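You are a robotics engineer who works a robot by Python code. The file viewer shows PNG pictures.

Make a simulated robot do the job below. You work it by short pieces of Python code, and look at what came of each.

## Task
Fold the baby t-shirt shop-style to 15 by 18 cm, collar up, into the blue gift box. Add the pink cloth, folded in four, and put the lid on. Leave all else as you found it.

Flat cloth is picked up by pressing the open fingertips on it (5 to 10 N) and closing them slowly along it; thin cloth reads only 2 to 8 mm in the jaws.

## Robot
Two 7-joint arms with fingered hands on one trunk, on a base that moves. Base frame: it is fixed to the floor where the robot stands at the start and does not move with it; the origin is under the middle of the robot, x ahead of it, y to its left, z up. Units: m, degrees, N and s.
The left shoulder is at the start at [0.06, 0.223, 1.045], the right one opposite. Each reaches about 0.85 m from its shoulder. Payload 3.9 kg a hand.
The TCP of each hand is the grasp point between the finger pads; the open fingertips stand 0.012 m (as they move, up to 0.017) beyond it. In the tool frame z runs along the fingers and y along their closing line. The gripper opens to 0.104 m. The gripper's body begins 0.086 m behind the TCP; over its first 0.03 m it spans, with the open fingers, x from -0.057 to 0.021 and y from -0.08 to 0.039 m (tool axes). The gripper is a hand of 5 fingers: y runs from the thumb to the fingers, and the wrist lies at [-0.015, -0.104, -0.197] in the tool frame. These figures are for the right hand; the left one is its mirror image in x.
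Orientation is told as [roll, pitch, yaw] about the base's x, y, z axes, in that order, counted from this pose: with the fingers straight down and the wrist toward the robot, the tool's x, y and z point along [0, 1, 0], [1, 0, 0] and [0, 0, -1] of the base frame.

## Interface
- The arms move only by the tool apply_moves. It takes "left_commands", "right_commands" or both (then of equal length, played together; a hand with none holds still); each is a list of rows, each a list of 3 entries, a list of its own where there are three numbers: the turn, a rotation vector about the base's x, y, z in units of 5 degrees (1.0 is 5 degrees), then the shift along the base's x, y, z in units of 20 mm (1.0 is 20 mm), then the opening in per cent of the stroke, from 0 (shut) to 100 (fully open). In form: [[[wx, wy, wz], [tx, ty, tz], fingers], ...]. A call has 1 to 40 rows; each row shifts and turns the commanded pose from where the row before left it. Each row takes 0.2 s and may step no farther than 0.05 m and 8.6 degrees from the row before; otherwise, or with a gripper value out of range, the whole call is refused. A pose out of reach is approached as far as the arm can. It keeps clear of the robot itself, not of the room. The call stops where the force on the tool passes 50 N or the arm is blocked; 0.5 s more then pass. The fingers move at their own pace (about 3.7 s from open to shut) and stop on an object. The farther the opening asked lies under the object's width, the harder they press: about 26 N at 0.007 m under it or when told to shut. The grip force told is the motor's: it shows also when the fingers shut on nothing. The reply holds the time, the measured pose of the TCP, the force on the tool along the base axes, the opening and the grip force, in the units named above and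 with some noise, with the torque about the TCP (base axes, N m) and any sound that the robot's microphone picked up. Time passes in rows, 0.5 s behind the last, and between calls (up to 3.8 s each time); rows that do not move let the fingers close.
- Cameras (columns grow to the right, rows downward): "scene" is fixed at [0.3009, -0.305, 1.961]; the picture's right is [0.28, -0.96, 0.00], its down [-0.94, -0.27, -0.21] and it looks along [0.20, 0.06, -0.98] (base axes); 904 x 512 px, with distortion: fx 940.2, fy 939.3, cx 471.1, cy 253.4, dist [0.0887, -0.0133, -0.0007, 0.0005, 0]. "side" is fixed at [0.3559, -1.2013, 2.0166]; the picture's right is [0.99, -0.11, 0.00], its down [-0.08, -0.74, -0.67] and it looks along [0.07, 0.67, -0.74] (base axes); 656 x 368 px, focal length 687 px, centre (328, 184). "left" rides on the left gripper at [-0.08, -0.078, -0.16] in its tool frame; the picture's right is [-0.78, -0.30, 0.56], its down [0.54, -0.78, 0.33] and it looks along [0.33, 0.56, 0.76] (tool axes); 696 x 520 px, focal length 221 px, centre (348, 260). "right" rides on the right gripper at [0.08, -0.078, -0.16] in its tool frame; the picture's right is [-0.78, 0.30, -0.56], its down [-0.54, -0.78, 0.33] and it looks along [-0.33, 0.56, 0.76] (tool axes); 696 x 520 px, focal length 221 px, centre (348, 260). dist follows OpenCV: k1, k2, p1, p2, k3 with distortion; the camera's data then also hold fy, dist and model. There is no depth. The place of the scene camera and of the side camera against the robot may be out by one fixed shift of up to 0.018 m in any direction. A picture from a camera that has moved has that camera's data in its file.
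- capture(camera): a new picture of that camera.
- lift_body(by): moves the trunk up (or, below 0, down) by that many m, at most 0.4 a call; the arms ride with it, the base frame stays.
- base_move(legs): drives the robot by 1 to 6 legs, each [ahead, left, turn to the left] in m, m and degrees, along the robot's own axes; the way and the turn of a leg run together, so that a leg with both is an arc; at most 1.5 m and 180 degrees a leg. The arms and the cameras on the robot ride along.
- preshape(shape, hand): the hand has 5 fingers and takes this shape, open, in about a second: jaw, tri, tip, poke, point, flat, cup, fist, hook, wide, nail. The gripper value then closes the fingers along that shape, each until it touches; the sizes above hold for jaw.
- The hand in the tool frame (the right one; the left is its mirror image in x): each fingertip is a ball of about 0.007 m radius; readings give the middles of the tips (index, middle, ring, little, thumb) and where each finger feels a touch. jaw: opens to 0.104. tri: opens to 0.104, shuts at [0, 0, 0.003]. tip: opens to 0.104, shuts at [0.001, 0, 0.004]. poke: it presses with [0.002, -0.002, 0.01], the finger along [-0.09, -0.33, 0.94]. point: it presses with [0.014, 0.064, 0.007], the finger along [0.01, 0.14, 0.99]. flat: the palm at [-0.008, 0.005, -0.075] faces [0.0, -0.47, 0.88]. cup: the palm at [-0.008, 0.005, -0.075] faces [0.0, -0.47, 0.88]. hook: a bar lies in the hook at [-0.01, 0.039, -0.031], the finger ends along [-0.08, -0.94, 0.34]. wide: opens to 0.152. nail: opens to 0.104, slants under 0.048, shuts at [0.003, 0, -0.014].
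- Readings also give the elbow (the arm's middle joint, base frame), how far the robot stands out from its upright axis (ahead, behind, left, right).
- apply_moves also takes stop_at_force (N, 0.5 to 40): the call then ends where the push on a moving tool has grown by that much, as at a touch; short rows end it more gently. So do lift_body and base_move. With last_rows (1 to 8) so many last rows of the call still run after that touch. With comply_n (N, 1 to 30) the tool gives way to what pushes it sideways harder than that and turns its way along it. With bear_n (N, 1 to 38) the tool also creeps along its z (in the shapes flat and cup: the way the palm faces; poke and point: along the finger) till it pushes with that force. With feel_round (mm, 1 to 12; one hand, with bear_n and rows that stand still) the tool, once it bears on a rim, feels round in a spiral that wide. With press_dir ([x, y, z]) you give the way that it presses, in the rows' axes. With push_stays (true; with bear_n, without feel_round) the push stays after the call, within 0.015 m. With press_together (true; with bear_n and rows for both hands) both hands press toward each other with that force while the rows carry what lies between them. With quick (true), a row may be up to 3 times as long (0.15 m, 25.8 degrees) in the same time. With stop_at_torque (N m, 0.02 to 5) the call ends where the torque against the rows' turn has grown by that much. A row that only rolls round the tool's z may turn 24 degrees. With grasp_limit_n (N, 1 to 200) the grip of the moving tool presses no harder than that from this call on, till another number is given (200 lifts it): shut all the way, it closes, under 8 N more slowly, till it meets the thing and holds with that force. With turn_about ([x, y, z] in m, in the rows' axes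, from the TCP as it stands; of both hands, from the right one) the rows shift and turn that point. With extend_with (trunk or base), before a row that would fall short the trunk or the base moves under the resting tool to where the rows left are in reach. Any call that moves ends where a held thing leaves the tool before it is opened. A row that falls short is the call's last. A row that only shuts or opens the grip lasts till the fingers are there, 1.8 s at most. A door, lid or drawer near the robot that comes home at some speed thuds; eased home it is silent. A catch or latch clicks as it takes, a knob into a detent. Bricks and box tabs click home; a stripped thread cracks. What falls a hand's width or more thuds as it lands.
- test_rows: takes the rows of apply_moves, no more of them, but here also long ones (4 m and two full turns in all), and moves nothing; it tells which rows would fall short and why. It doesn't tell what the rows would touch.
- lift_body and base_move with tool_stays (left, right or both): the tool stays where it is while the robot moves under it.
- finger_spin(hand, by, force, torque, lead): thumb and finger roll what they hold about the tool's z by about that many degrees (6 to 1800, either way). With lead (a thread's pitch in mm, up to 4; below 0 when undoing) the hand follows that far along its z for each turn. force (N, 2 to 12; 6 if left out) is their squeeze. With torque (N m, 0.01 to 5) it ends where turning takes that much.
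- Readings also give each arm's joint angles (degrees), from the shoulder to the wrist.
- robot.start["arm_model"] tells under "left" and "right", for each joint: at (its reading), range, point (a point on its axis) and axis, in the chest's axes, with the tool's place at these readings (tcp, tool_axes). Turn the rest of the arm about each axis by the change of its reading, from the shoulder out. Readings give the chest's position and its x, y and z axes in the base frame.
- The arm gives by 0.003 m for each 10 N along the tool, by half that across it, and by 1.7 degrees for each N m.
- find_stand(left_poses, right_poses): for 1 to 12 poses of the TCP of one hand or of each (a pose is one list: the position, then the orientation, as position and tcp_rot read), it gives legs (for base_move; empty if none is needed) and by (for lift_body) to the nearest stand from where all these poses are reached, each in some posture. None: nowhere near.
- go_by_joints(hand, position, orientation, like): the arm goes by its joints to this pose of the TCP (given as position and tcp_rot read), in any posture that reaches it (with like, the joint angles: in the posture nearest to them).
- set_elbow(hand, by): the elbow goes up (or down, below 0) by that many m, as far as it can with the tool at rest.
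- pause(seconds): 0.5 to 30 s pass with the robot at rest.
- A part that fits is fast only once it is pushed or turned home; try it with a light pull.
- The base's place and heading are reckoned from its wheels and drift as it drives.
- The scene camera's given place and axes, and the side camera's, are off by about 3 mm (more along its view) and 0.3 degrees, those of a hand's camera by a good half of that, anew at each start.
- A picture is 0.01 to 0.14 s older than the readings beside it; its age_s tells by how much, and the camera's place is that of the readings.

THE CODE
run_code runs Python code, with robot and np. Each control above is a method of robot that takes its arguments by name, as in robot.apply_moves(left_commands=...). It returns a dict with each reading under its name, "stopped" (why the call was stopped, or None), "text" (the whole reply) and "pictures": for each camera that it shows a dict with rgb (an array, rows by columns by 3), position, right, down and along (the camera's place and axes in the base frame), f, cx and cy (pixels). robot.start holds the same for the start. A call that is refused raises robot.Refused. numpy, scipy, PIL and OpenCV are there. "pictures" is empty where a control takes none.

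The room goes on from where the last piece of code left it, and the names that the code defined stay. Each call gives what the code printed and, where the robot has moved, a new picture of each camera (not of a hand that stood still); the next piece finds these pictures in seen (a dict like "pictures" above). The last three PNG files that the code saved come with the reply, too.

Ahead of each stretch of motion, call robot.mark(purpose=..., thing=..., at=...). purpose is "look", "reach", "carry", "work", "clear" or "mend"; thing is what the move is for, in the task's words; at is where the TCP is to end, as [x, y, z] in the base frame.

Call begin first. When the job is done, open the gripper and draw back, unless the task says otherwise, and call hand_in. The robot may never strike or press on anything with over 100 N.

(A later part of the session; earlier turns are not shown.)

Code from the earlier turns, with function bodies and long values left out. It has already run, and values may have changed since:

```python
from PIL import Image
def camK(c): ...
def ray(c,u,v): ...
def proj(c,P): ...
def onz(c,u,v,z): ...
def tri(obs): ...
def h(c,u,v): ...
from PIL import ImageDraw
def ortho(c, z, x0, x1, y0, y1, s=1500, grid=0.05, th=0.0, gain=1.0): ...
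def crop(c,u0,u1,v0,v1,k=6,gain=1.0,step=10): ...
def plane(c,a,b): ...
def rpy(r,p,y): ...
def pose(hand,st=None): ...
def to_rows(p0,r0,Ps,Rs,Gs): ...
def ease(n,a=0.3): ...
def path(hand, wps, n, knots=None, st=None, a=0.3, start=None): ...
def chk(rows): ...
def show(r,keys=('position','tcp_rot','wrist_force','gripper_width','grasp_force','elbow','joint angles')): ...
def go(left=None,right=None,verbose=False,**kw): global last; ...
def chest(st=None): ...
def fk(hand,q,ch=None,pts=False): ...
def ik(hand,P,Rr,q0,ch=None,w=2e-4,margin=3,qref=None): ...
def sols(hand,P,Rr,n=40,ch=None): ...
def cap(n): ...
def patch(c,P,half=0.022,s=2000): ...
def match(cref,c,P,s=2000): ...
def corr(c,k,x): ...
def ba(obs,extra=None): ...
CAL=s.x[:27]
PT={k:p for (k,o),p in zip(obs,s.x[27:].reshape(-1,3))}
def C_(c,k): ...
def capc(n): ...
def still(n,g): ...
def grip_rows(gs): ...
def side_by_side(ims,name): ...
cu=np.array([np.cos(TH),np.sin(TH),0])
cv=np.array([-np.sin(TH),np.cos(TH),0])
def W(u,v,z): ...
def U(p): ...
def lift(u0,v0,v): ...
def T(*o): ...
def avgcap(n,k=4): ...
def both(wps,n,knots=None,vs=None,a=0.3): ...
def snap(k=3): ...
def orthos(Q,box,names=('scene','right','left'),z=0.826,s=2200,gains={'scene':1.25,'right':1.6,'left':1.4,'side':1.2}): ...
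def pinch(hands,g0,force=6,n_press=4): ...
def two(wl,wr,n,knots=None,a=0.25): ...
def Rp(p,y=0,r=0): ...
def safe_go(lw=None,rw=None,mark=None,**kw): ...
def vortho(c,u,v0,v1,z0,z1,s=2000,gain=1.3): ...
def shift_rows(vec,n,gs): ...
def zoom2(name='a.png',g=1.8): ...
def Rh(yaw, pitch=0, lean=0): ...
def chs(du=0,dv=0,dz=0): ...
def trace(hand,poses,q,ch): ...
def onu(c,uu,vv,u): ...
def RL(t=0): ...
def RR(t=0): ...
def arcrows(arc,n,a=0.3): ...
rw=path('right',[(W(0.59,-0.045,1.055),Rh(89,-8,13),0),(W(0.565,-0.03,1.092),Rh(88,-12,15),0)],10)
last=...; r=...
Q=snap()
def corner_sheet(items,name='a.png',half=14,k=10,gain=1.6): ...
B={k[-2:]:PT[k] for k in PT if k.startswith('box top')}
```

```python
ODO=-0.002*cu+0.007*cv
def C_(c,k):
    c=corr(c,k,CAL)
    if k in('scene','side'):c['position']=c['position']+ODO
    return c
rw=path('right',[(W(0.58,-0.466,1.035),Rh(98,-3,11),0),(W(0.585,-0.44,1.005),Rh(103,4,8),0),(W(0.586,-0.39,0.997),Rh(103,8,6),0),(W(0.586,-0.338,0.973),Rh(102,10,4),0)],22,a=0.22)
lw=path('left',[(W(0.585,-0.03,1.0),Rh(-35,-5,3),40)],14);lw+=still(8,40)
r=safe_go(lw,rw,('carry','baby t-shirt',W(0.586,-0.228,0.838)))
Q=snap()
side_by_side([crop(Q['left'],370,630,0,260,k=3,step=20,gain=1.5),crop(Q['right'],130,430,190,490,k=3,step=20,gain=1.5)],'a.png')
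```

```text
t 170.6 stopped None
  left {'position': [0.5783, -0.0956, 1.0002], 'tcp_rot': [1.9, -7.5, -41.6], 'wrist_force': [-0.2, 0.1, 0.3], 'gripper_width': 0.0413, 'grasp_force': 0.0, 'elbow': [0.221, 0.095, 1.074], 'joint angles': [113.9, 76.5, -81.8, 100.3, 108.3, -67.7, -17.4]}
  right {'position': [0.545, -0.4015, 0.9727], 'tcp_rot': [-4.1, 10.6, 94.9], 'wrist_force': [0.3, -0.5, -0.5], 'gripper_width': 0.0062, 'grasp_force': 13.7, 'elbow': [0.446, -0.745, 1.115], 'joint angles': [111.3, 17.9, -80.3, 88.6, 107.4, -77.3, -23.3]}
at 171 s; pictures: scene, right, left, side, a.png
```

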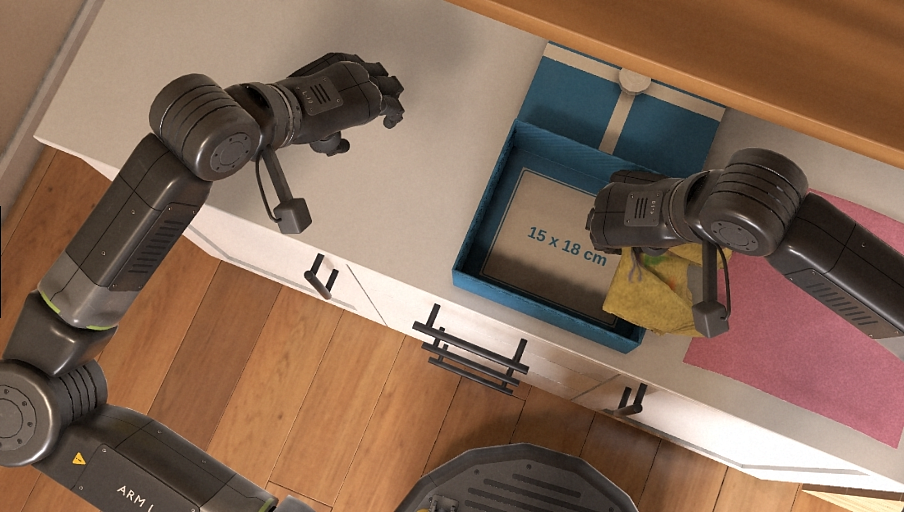

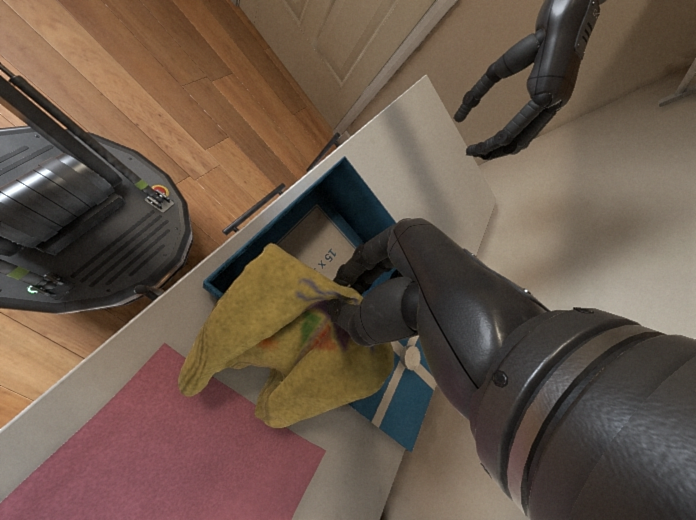

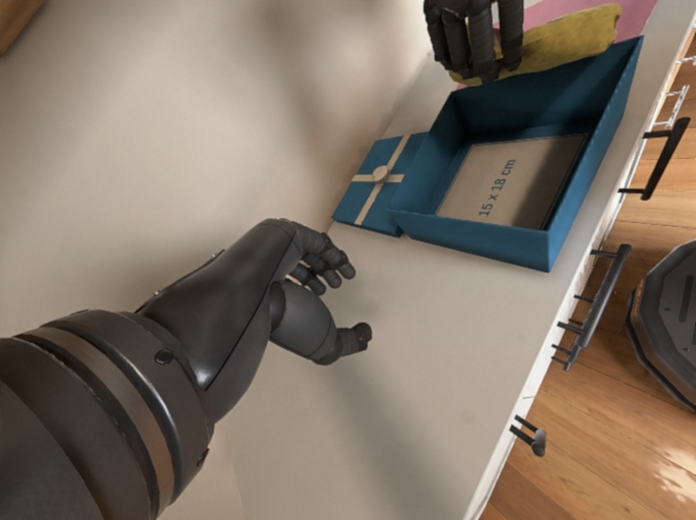

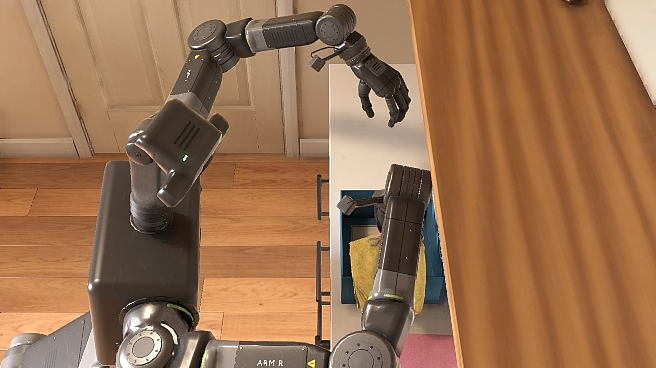

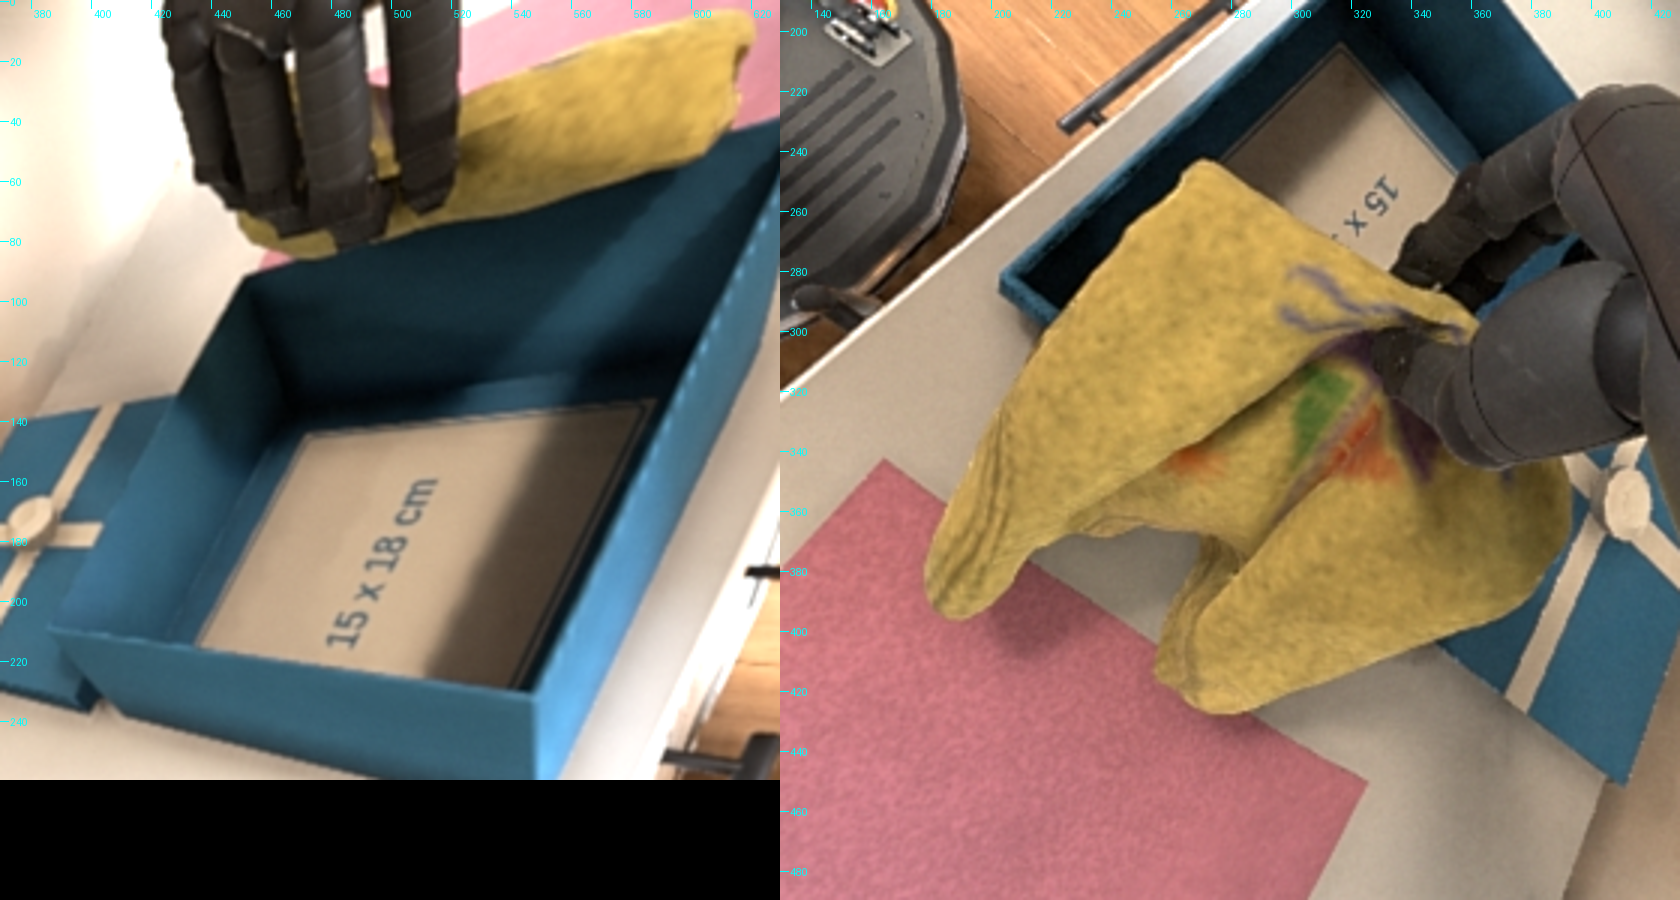

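```python
rw=path('right',[(W(0.587,-0.306,0.932),Rh(101,10,3),0),(W(0.588,-0.289,0.888),Rh(100,10,2),0),(W(0.588,-0.275,0.862),Rh(100,9,1),0)],14)
r=safe_go(None,rw)
Q=snap()
side_by_side([crop(Q['left'],370,630,0,260,k=3,step=20,gain=1.5),crop(Q['right'],100,440,180,520,k=3,step=20,gain=1.7)],'a.png')
```

```text
t 173.7 stopped None
  left {'position': [0.5782, -0.0956, 1.0003], 'tcp_rot': [1.9, -7.5, -41.6], 'wrist_force': [0.0, 0.2, 0.2], 'gripper_width': 0.0413, 'grasp_force': 0.1, 'elbow': [0.221, 0.095, 1.074], 'joint angles': [113.9, 76.5, -81.8, 100.3, 108.3, -67.7, -17.3]}
  right {'position': [0.5535, -0.339, 0.8628], 'tcp_rot': [-1.3, 9.5, 93.6], 'wrist_force': [0.4, -0.4, 0.0], 'gripper_width': 0.0062, 'grasp_force': 14.0, 'elbow': [0.462, -0.695, 1.056], 'joint angles': [101.0, 9.0, -86.5, 82.1, 99.4, -67.5, -22.0]}
at 174 s; pictures: scene, right, side, a.png
```

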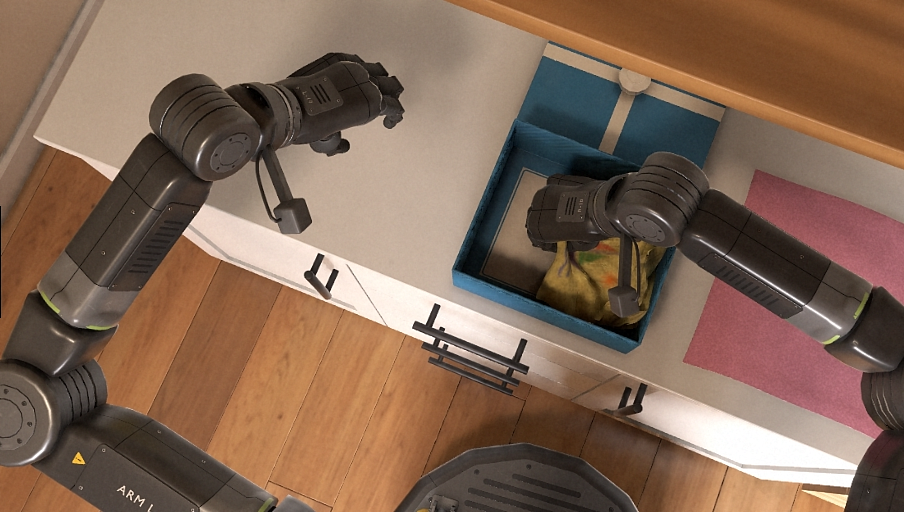

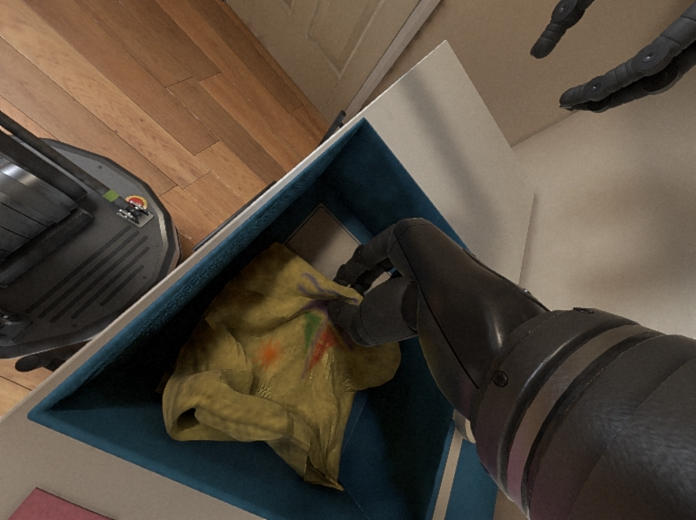

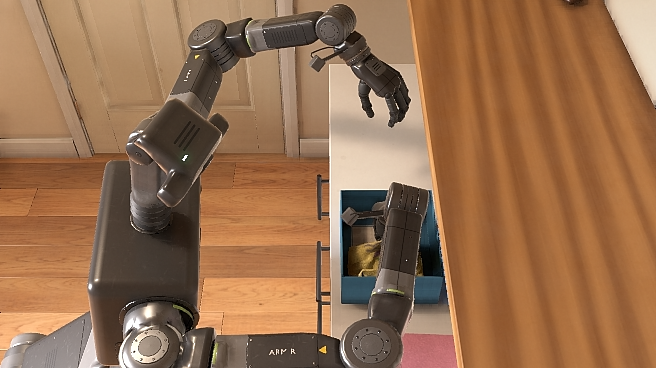

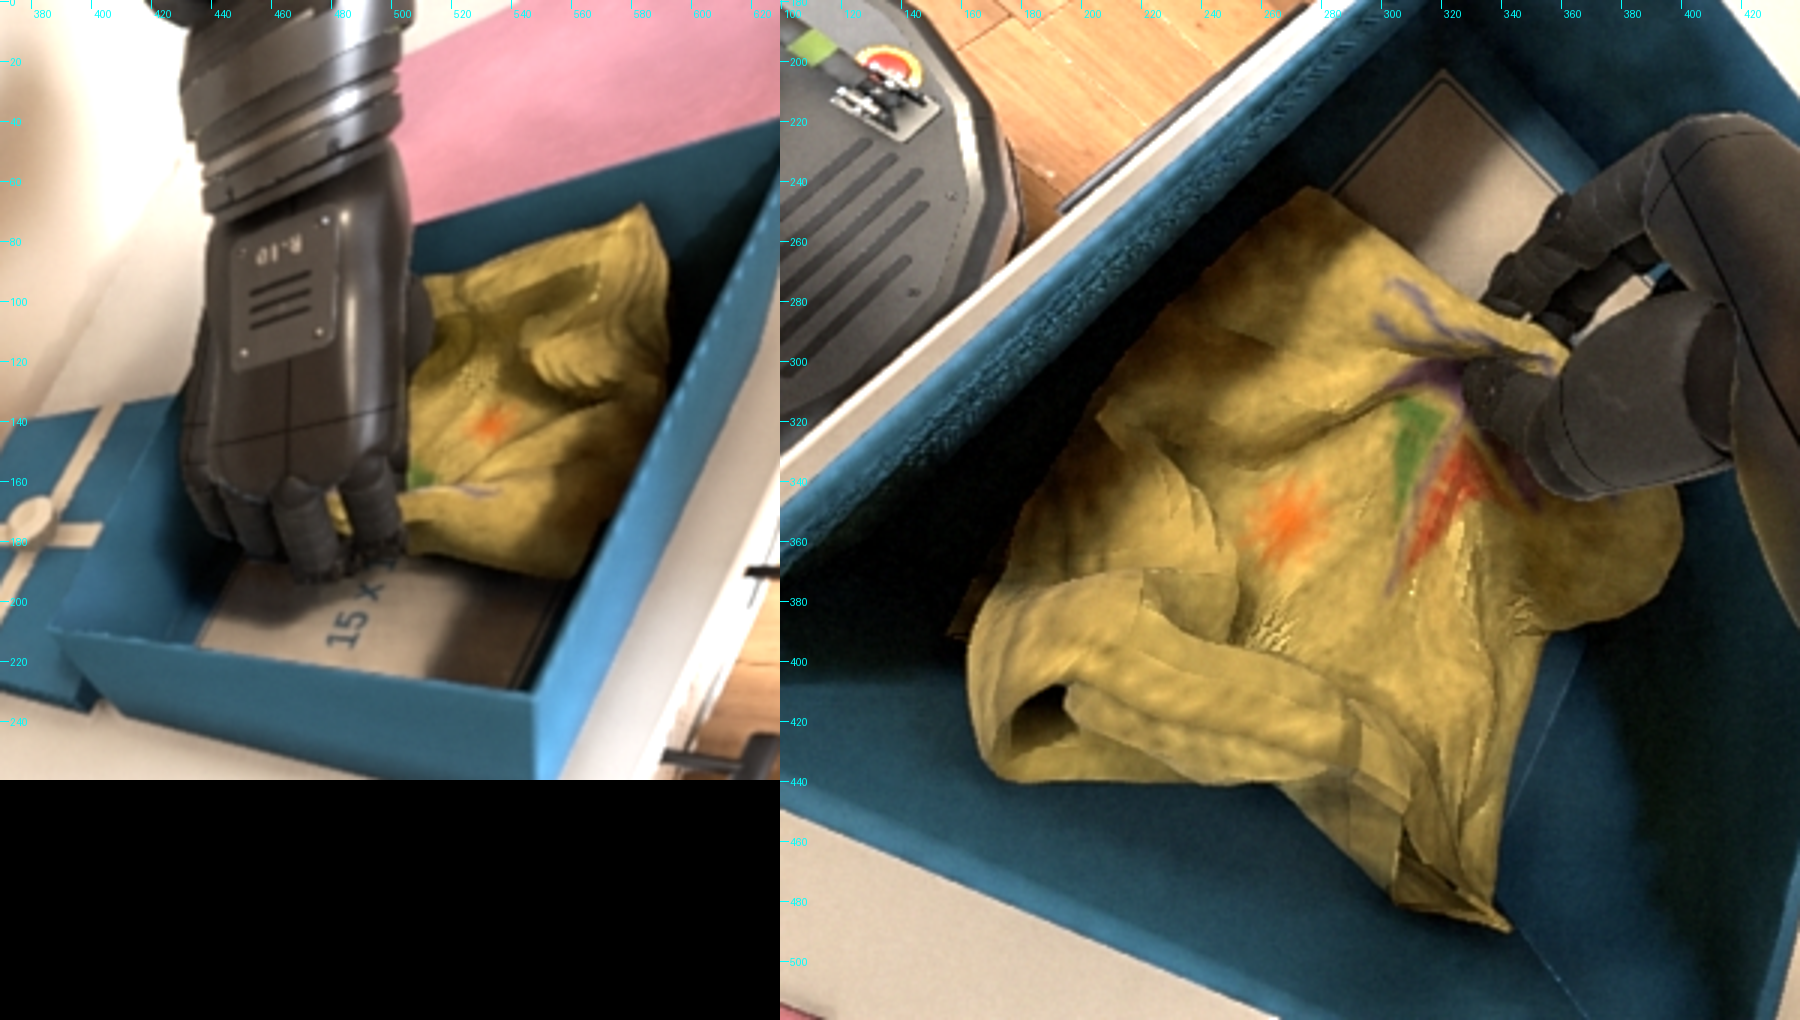

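```python
rw=path('right',[(W(0.588,-0.245,0.858),Rh(99,2,0),0),(W(0.588,-0.221,0.85),Rh(98,-4,0),0)],12)
r=safe_go(None,rw,stop_at_force=4)
Q=snap()
side_by_side([crop(Q['left'],370,630,0,260,k=3,step=20,gain=1.5),crop(Q['right'],100,440,180,520,k=3,step=20,gain=1.7)],'a.png')
```

```text
t 176.8 stopped None
  left {'position': [0.5783, -0.0955, 1.0002], 'tcp_rot': [1.9, -7.5, -41.6], 'wrist_force': [0.0, 0.1, 0.0], 'gripper_width': 0.0413, 'grasp_force': 0.0, 'elbow': [0.22, 0.095, 1.077], 'joint angles': [117.5, 76.6, -85.7, 100.3, 109.1, -67.0, -17.5]}
  right {'position': [0.5591, -0.285, 0.8497], 'tcp_rot': [0.6, -4.0, 91.6], 'wrist_force': [-0.1, -0.5, 0.1], 'gripper_width': 0.0065, 'grasp_force': 14.1, 'elbow': [0.462, -0.684, 1.019], 'joint angles': [94.5, 7.2, -83.6, 78.7, 99.9, -56.4, -24.4]}
at 177 s; pictures: scene, right, side, a.png
```

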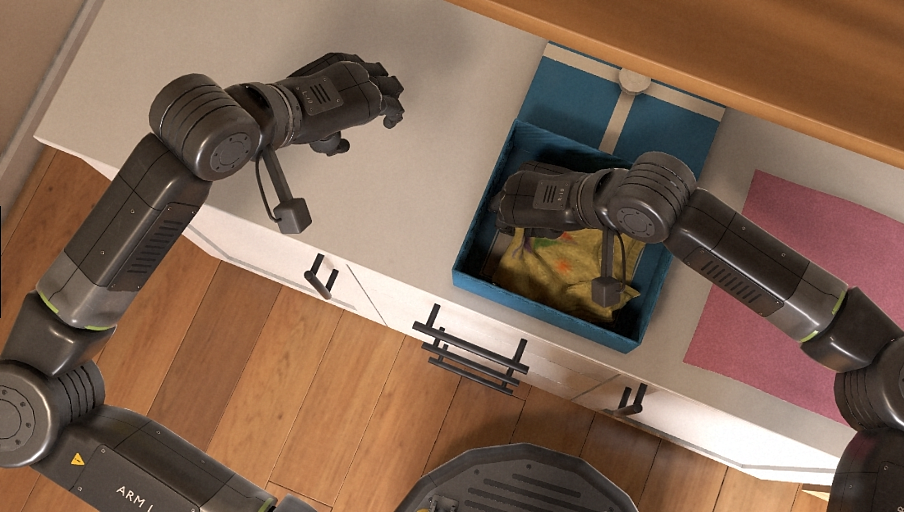

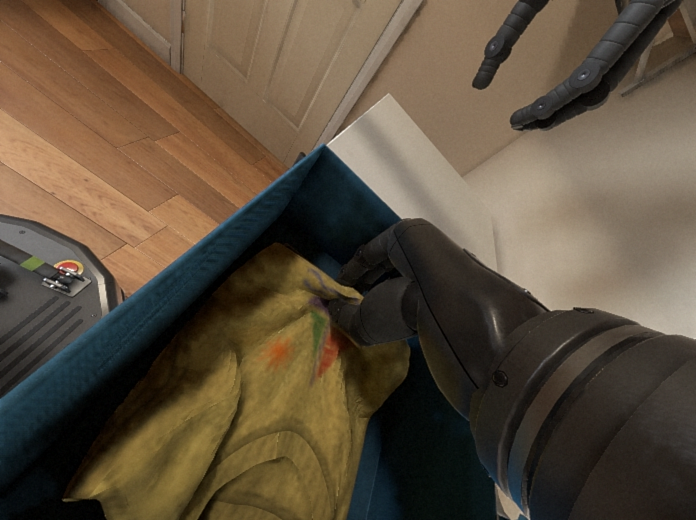

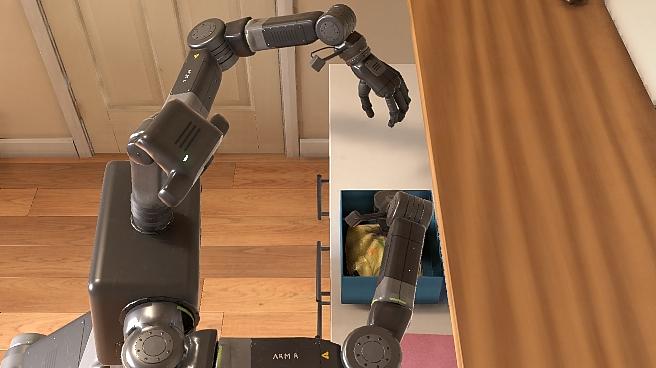

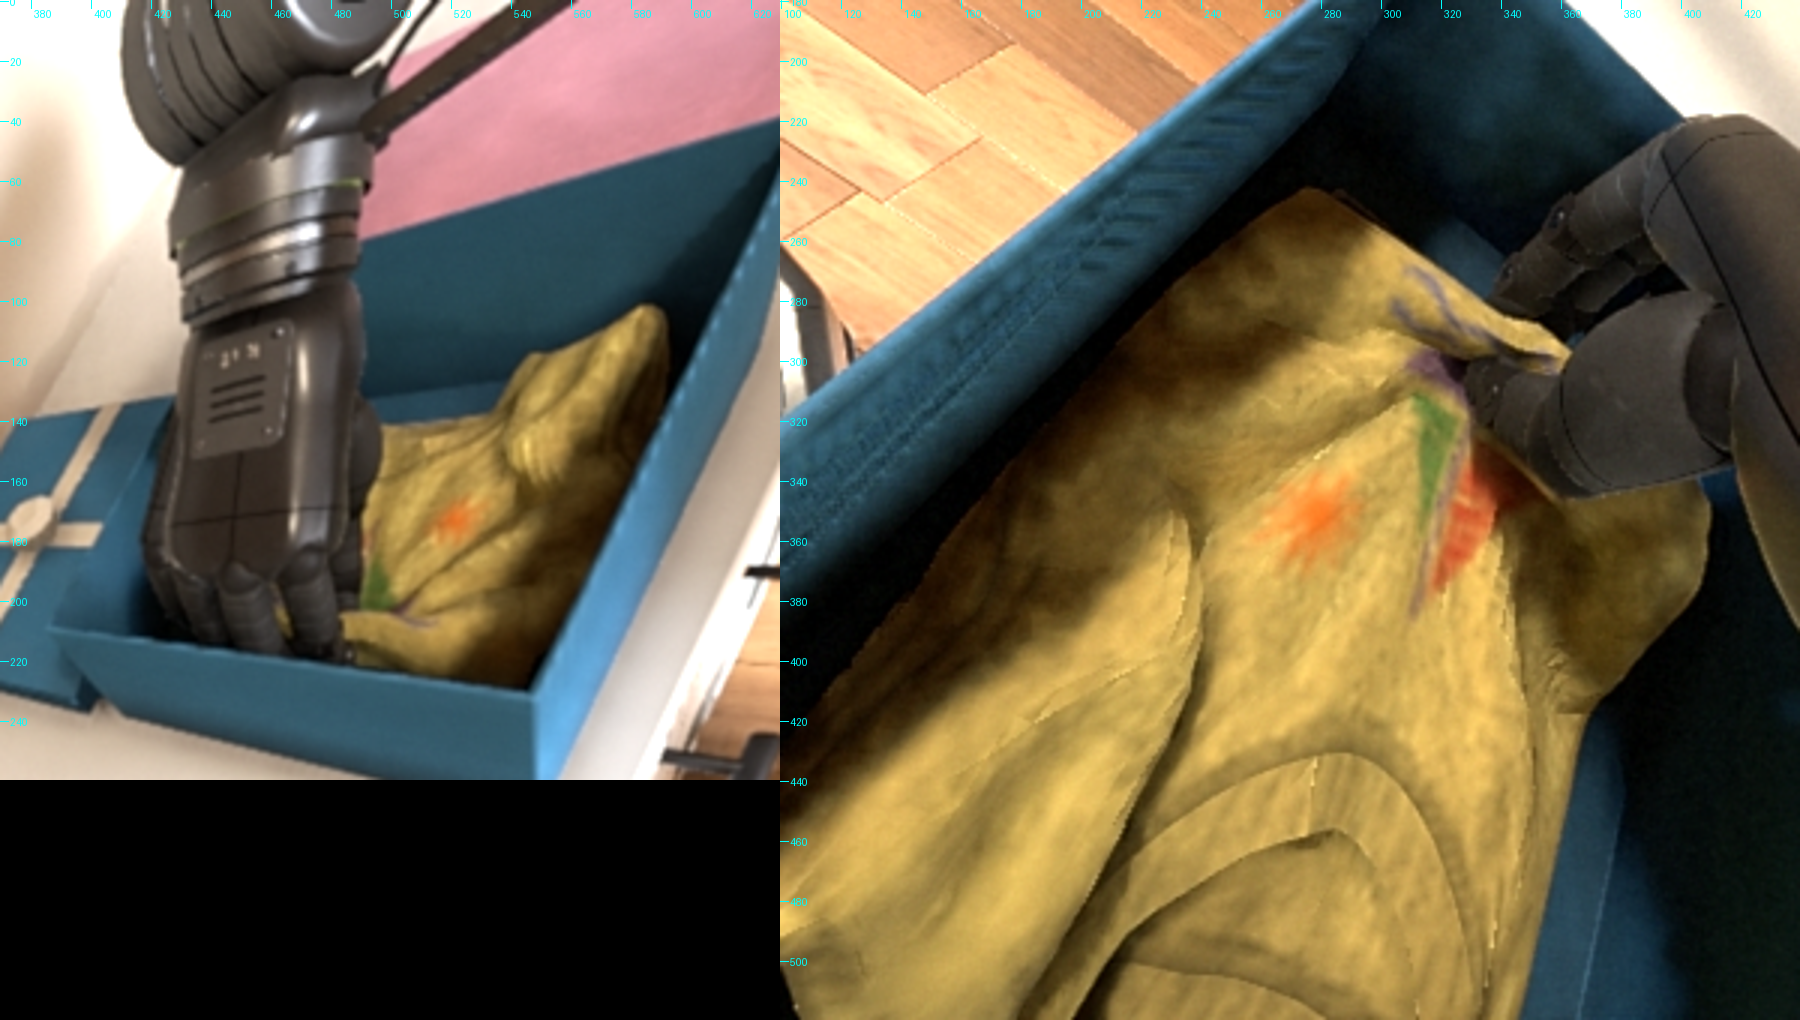

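```python
Q=snap()
print(Q.keys())
from PIL import Image
Image.fromarray(np.clip(Q['left']['rgb'],0,255).astype(np.uint8)).resize((1392,1040),Image.LANCZOS).save('l.png')
Image.fromarray(np.clip(Q['right']['rgb'],0,255).astype(np.uint8)).resize((1392,1040),Image.LANCZOS).save('r.png')
Image.fromarray(np.clip(Q['scene']['rgb'],0,255).astype(np.uint8)).resize((1808,1024),Image.LANCZOS).save('s.png')
```

```text
dict_keys(['scene', 'side', 'left', 'right'])
at 177 s; pictures: l.png, r.png, s.png
```

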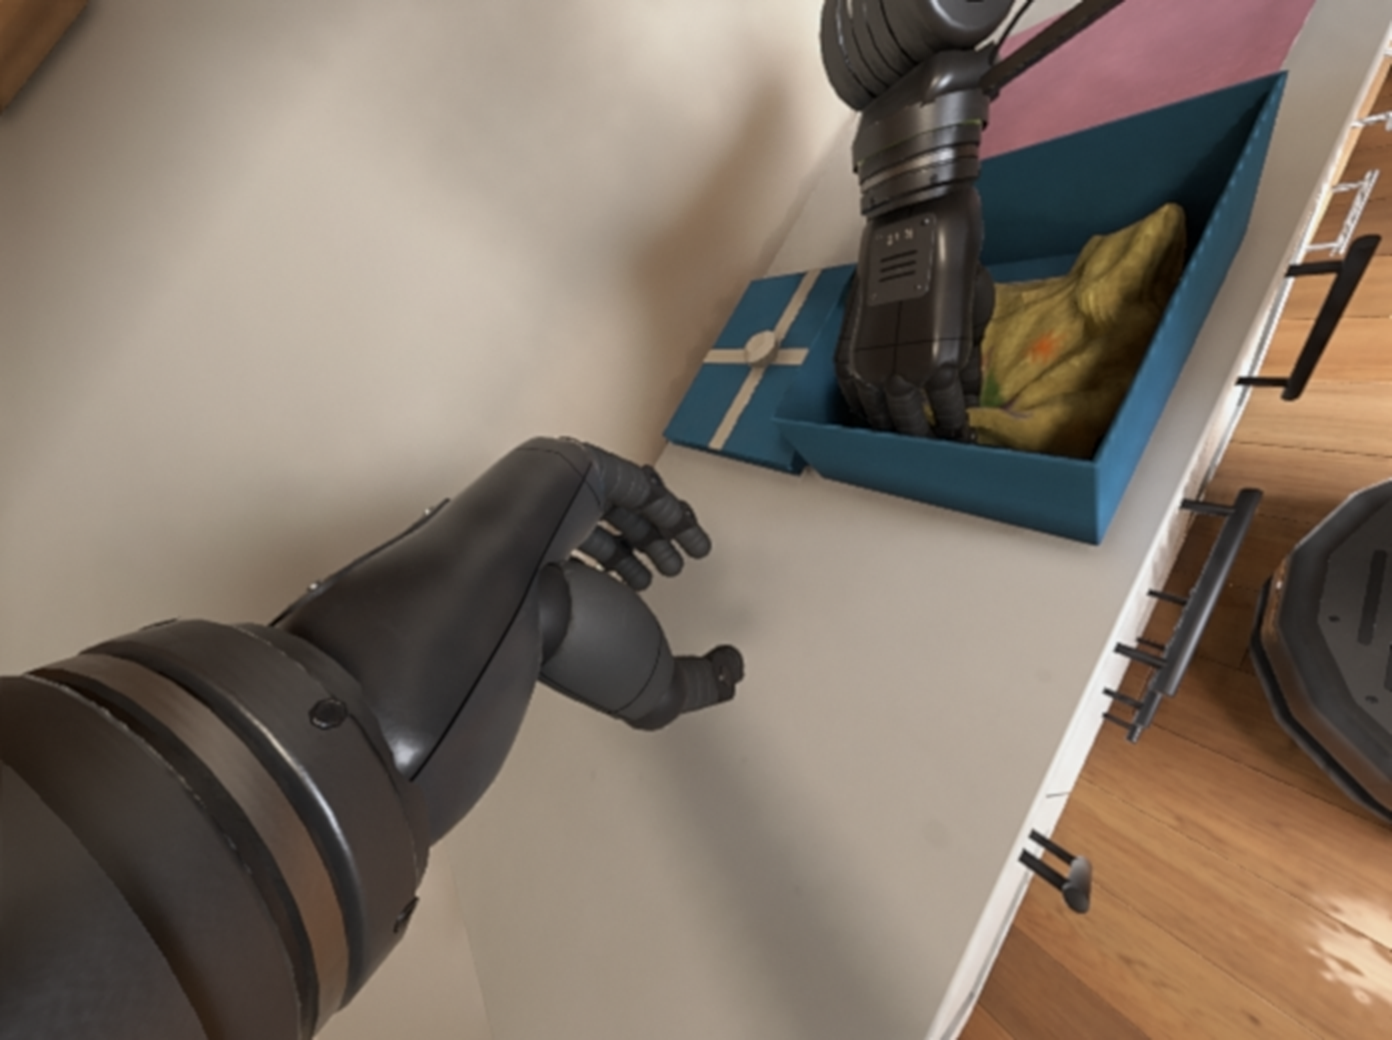

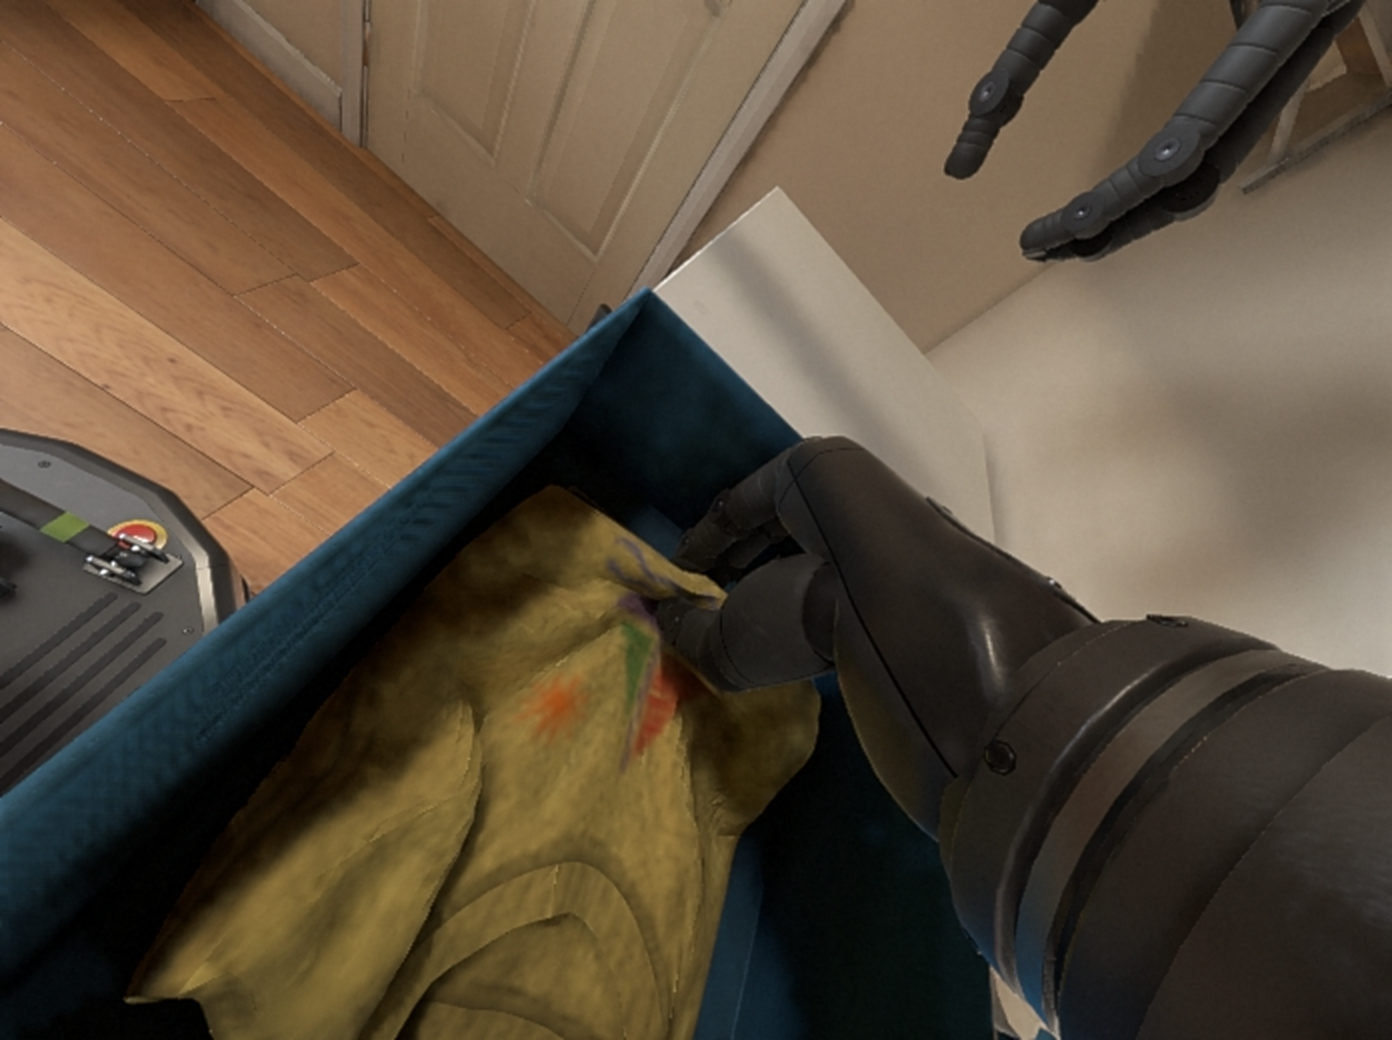

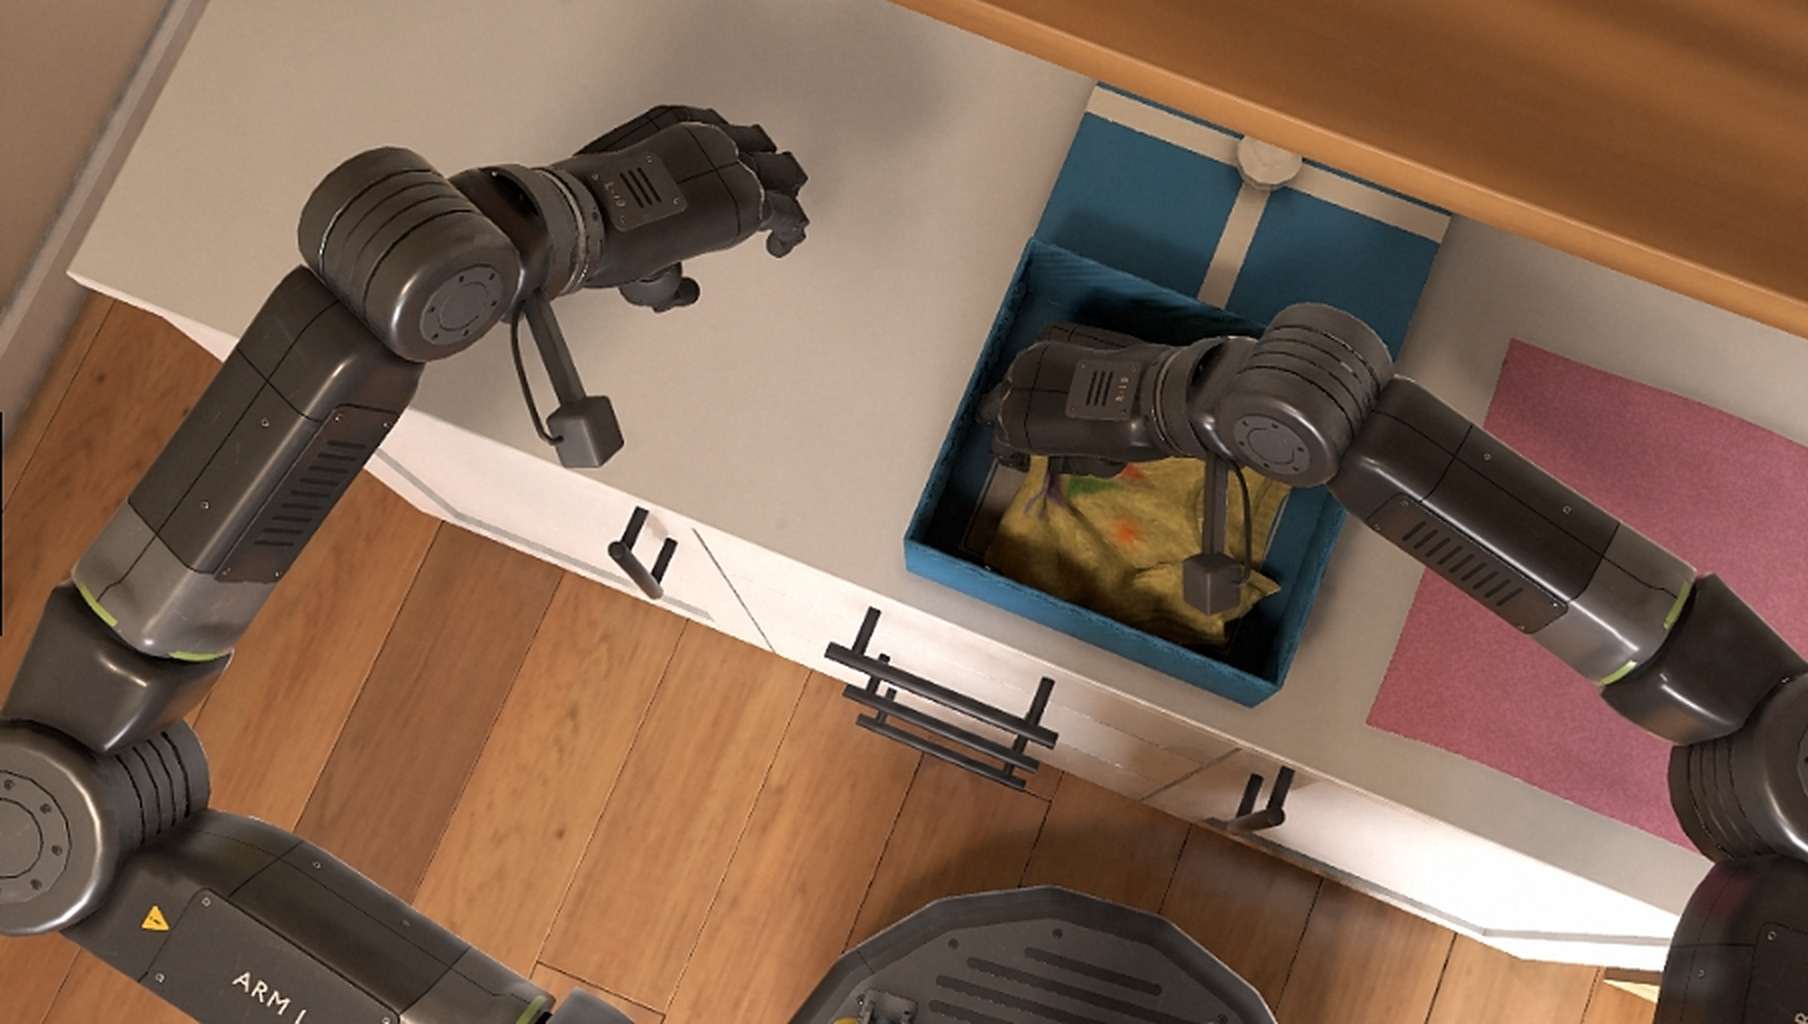

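```python
a=crop(Q['left'],470,660,80,260,k=6,gain=1.8)
b=crop(Q['scene'],460,680,200,360,k=6,gain=1.8)
a.save('l.png');b.save('s.png')
print(U(last['right_position']), U(last['left_position']))
print([ (k) for k in last.keys()])
p=proj(Q['side'],W(0.595,-0.28,0.86));print(p)
p=np.array(p).ravel().astype(int)
crop(Q['side'],p[0]-70,p[0]+70,p[1]-60,p[1]+60,k=8,gain=1.5).save('d.png')
```

```text
[ 0.5874 -0.2209  0.8497] [ 0.5853 -0.0304  1.0002]
['stopped', 'text', 'time_s', 'left_position', 'left_tcp_rot', 'left_wrist_force', 'left_torque', 'left_gripper_width', 'left_grasp_force', 'left_shape', 'left_fingertips', 'left_joint angles', 'left_elbow', 'right_position', 'right_tcp_rot', 'right_wrist_force', 'right_torque', 'right_gripper_width', 'right_grasp_force', 'right_shape', 'right_fingertips', 'right_joint angles', 'right_elbow', 'trunk travel left (down, up)', 'robot x, y, heading', 'stands out', 'chest position', 'chest axes', 'pictures', 'arm_model', "left joints allow a turn about the tool's z of", "right joints allow a turn about the tool's z of", 'left_mean force', 'right_mean force', 'stopped in row 5 (left hand)', 'right_touch']
[[387.3479 247.5662]]
at 177 s; pictures: l.png, s.png, d.png
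```

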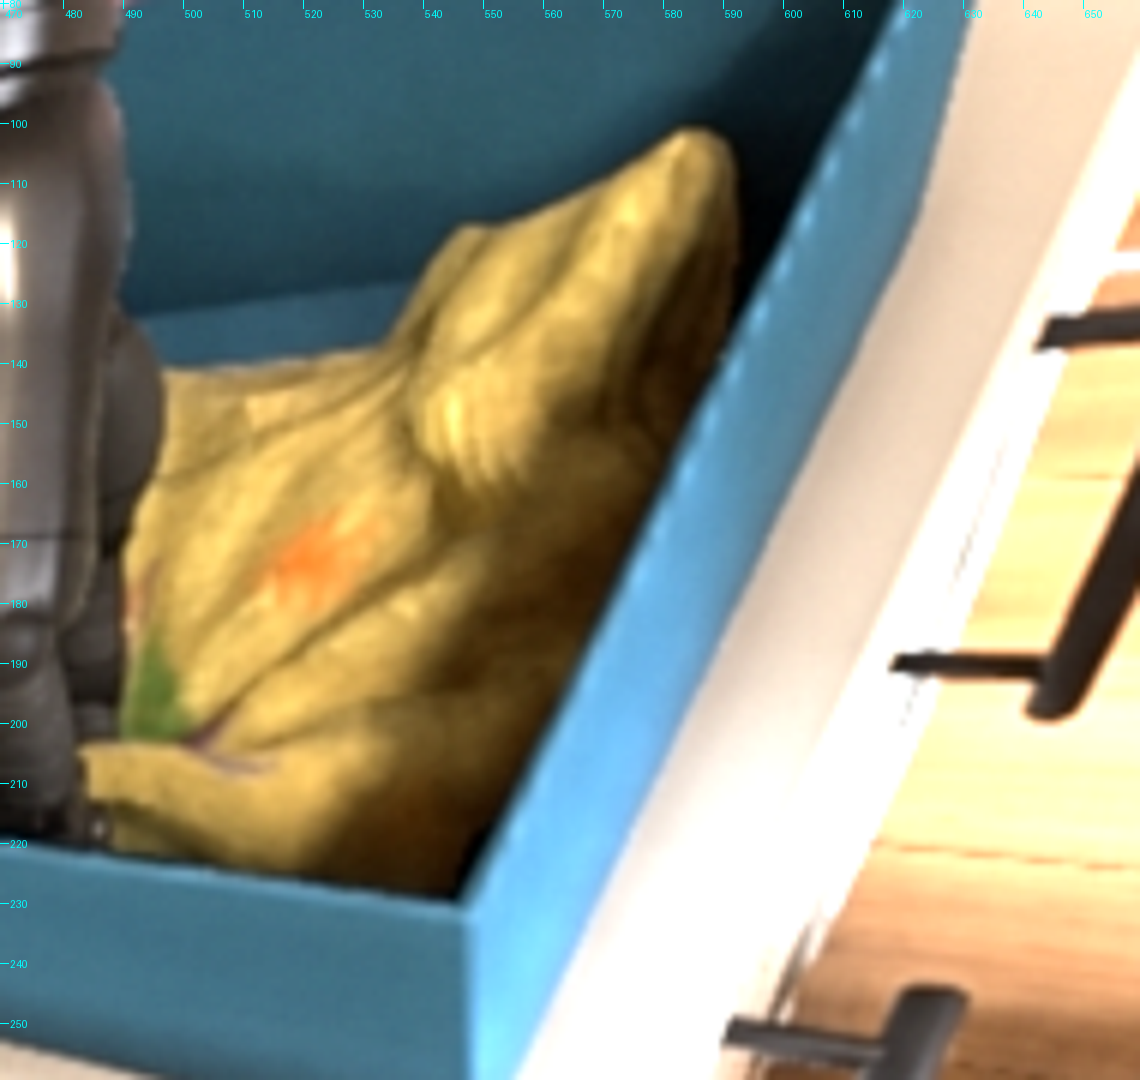

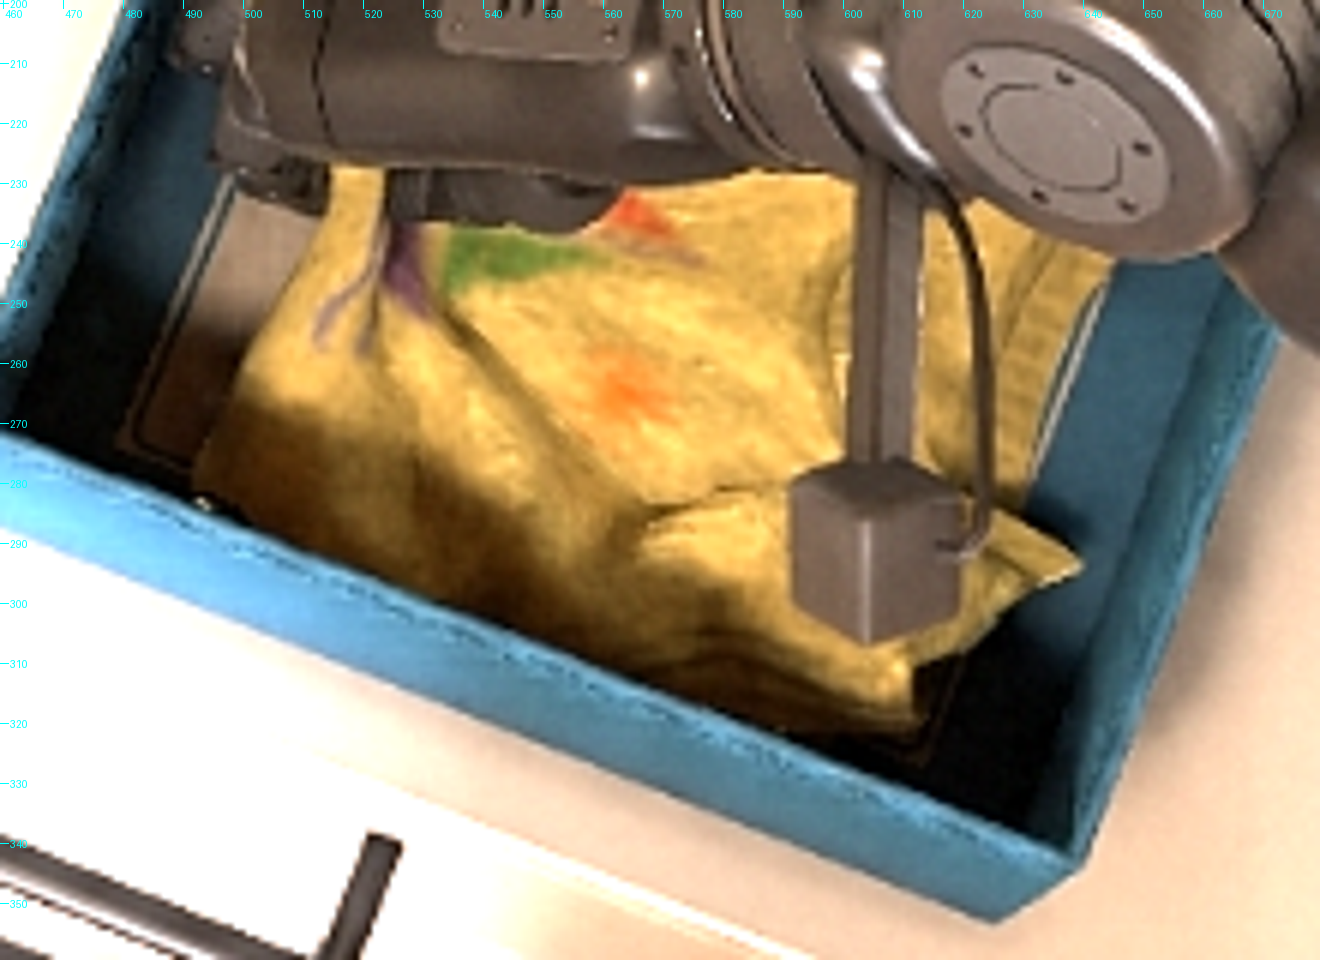

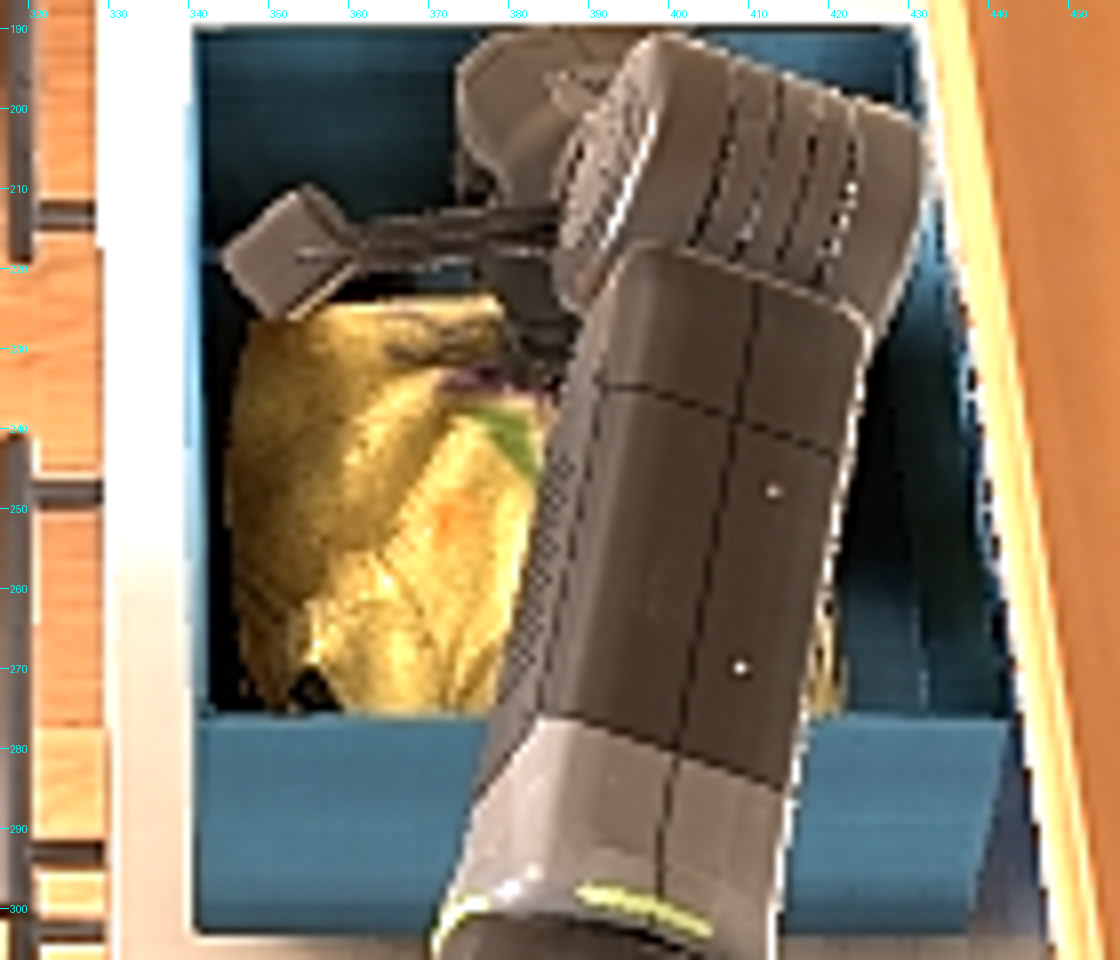

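```python
print('tip', T(('scene',639.5,294),('left',584,101)), T(('scene',639.5,294),('right',64,499)), T(('left',584,101),('right',64,499)))
print('left 546,117 vs scene 620,283', T(('scene',622,283),('left',546,117)))
print('orange',T(('scene',563,265),('left',520,173),('right',276,352)))
print('pleat end',T(('scene',566,286),('left',549,163),('right',232,352)))
print('near fold corner',T(('scene',491.5,278),('right',276,243)))
for pt in [(480.5,273),(613,326),(643,247)]:
    print('card',U(onz(Q['scene'],*pt,0.824)))
orthos(Q,(0.48,0.72,-0.41,-0.15),names=('right','scene','left'),z=0.838,s=4000)
```

```text
tip (array([ 0.5473, -0.3767,  0.8675]), array([0.015, 0.015])) (array([ 0.5324, -0.3529,  0.9434]), array([0.0201, 0.0201])) (array([ 0.5231, -0.3514,  0.8873]), array([0.0036, 0.0036]))
left 546,117 vs scene 620,283 (array([ 0.5638, -0.3531,  0.871 ]), array([0.0025, 0.0025]))
orange (array([ 0.5631, -0.2818,  0.8512]), array([0.0012, 0.0019, 0.0032]))
pleat end (array([ 0.539 , -0.2947,  0.8542]), array([0.0024, 0.0002, 0.0025]))
near fold corner (array([ 0.5157, -0.2094,  0.8438]), array([0.0028, 0.0028]))
card [ 0.5225 -0.1927  0.824 ]
card [ 0.5235 -0.3651  0.824 ]
card [ 0.6289 -0.3644  0.824 ]
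at 177 s; pictures: o_right.png, o_scene.png, o_left.png
```

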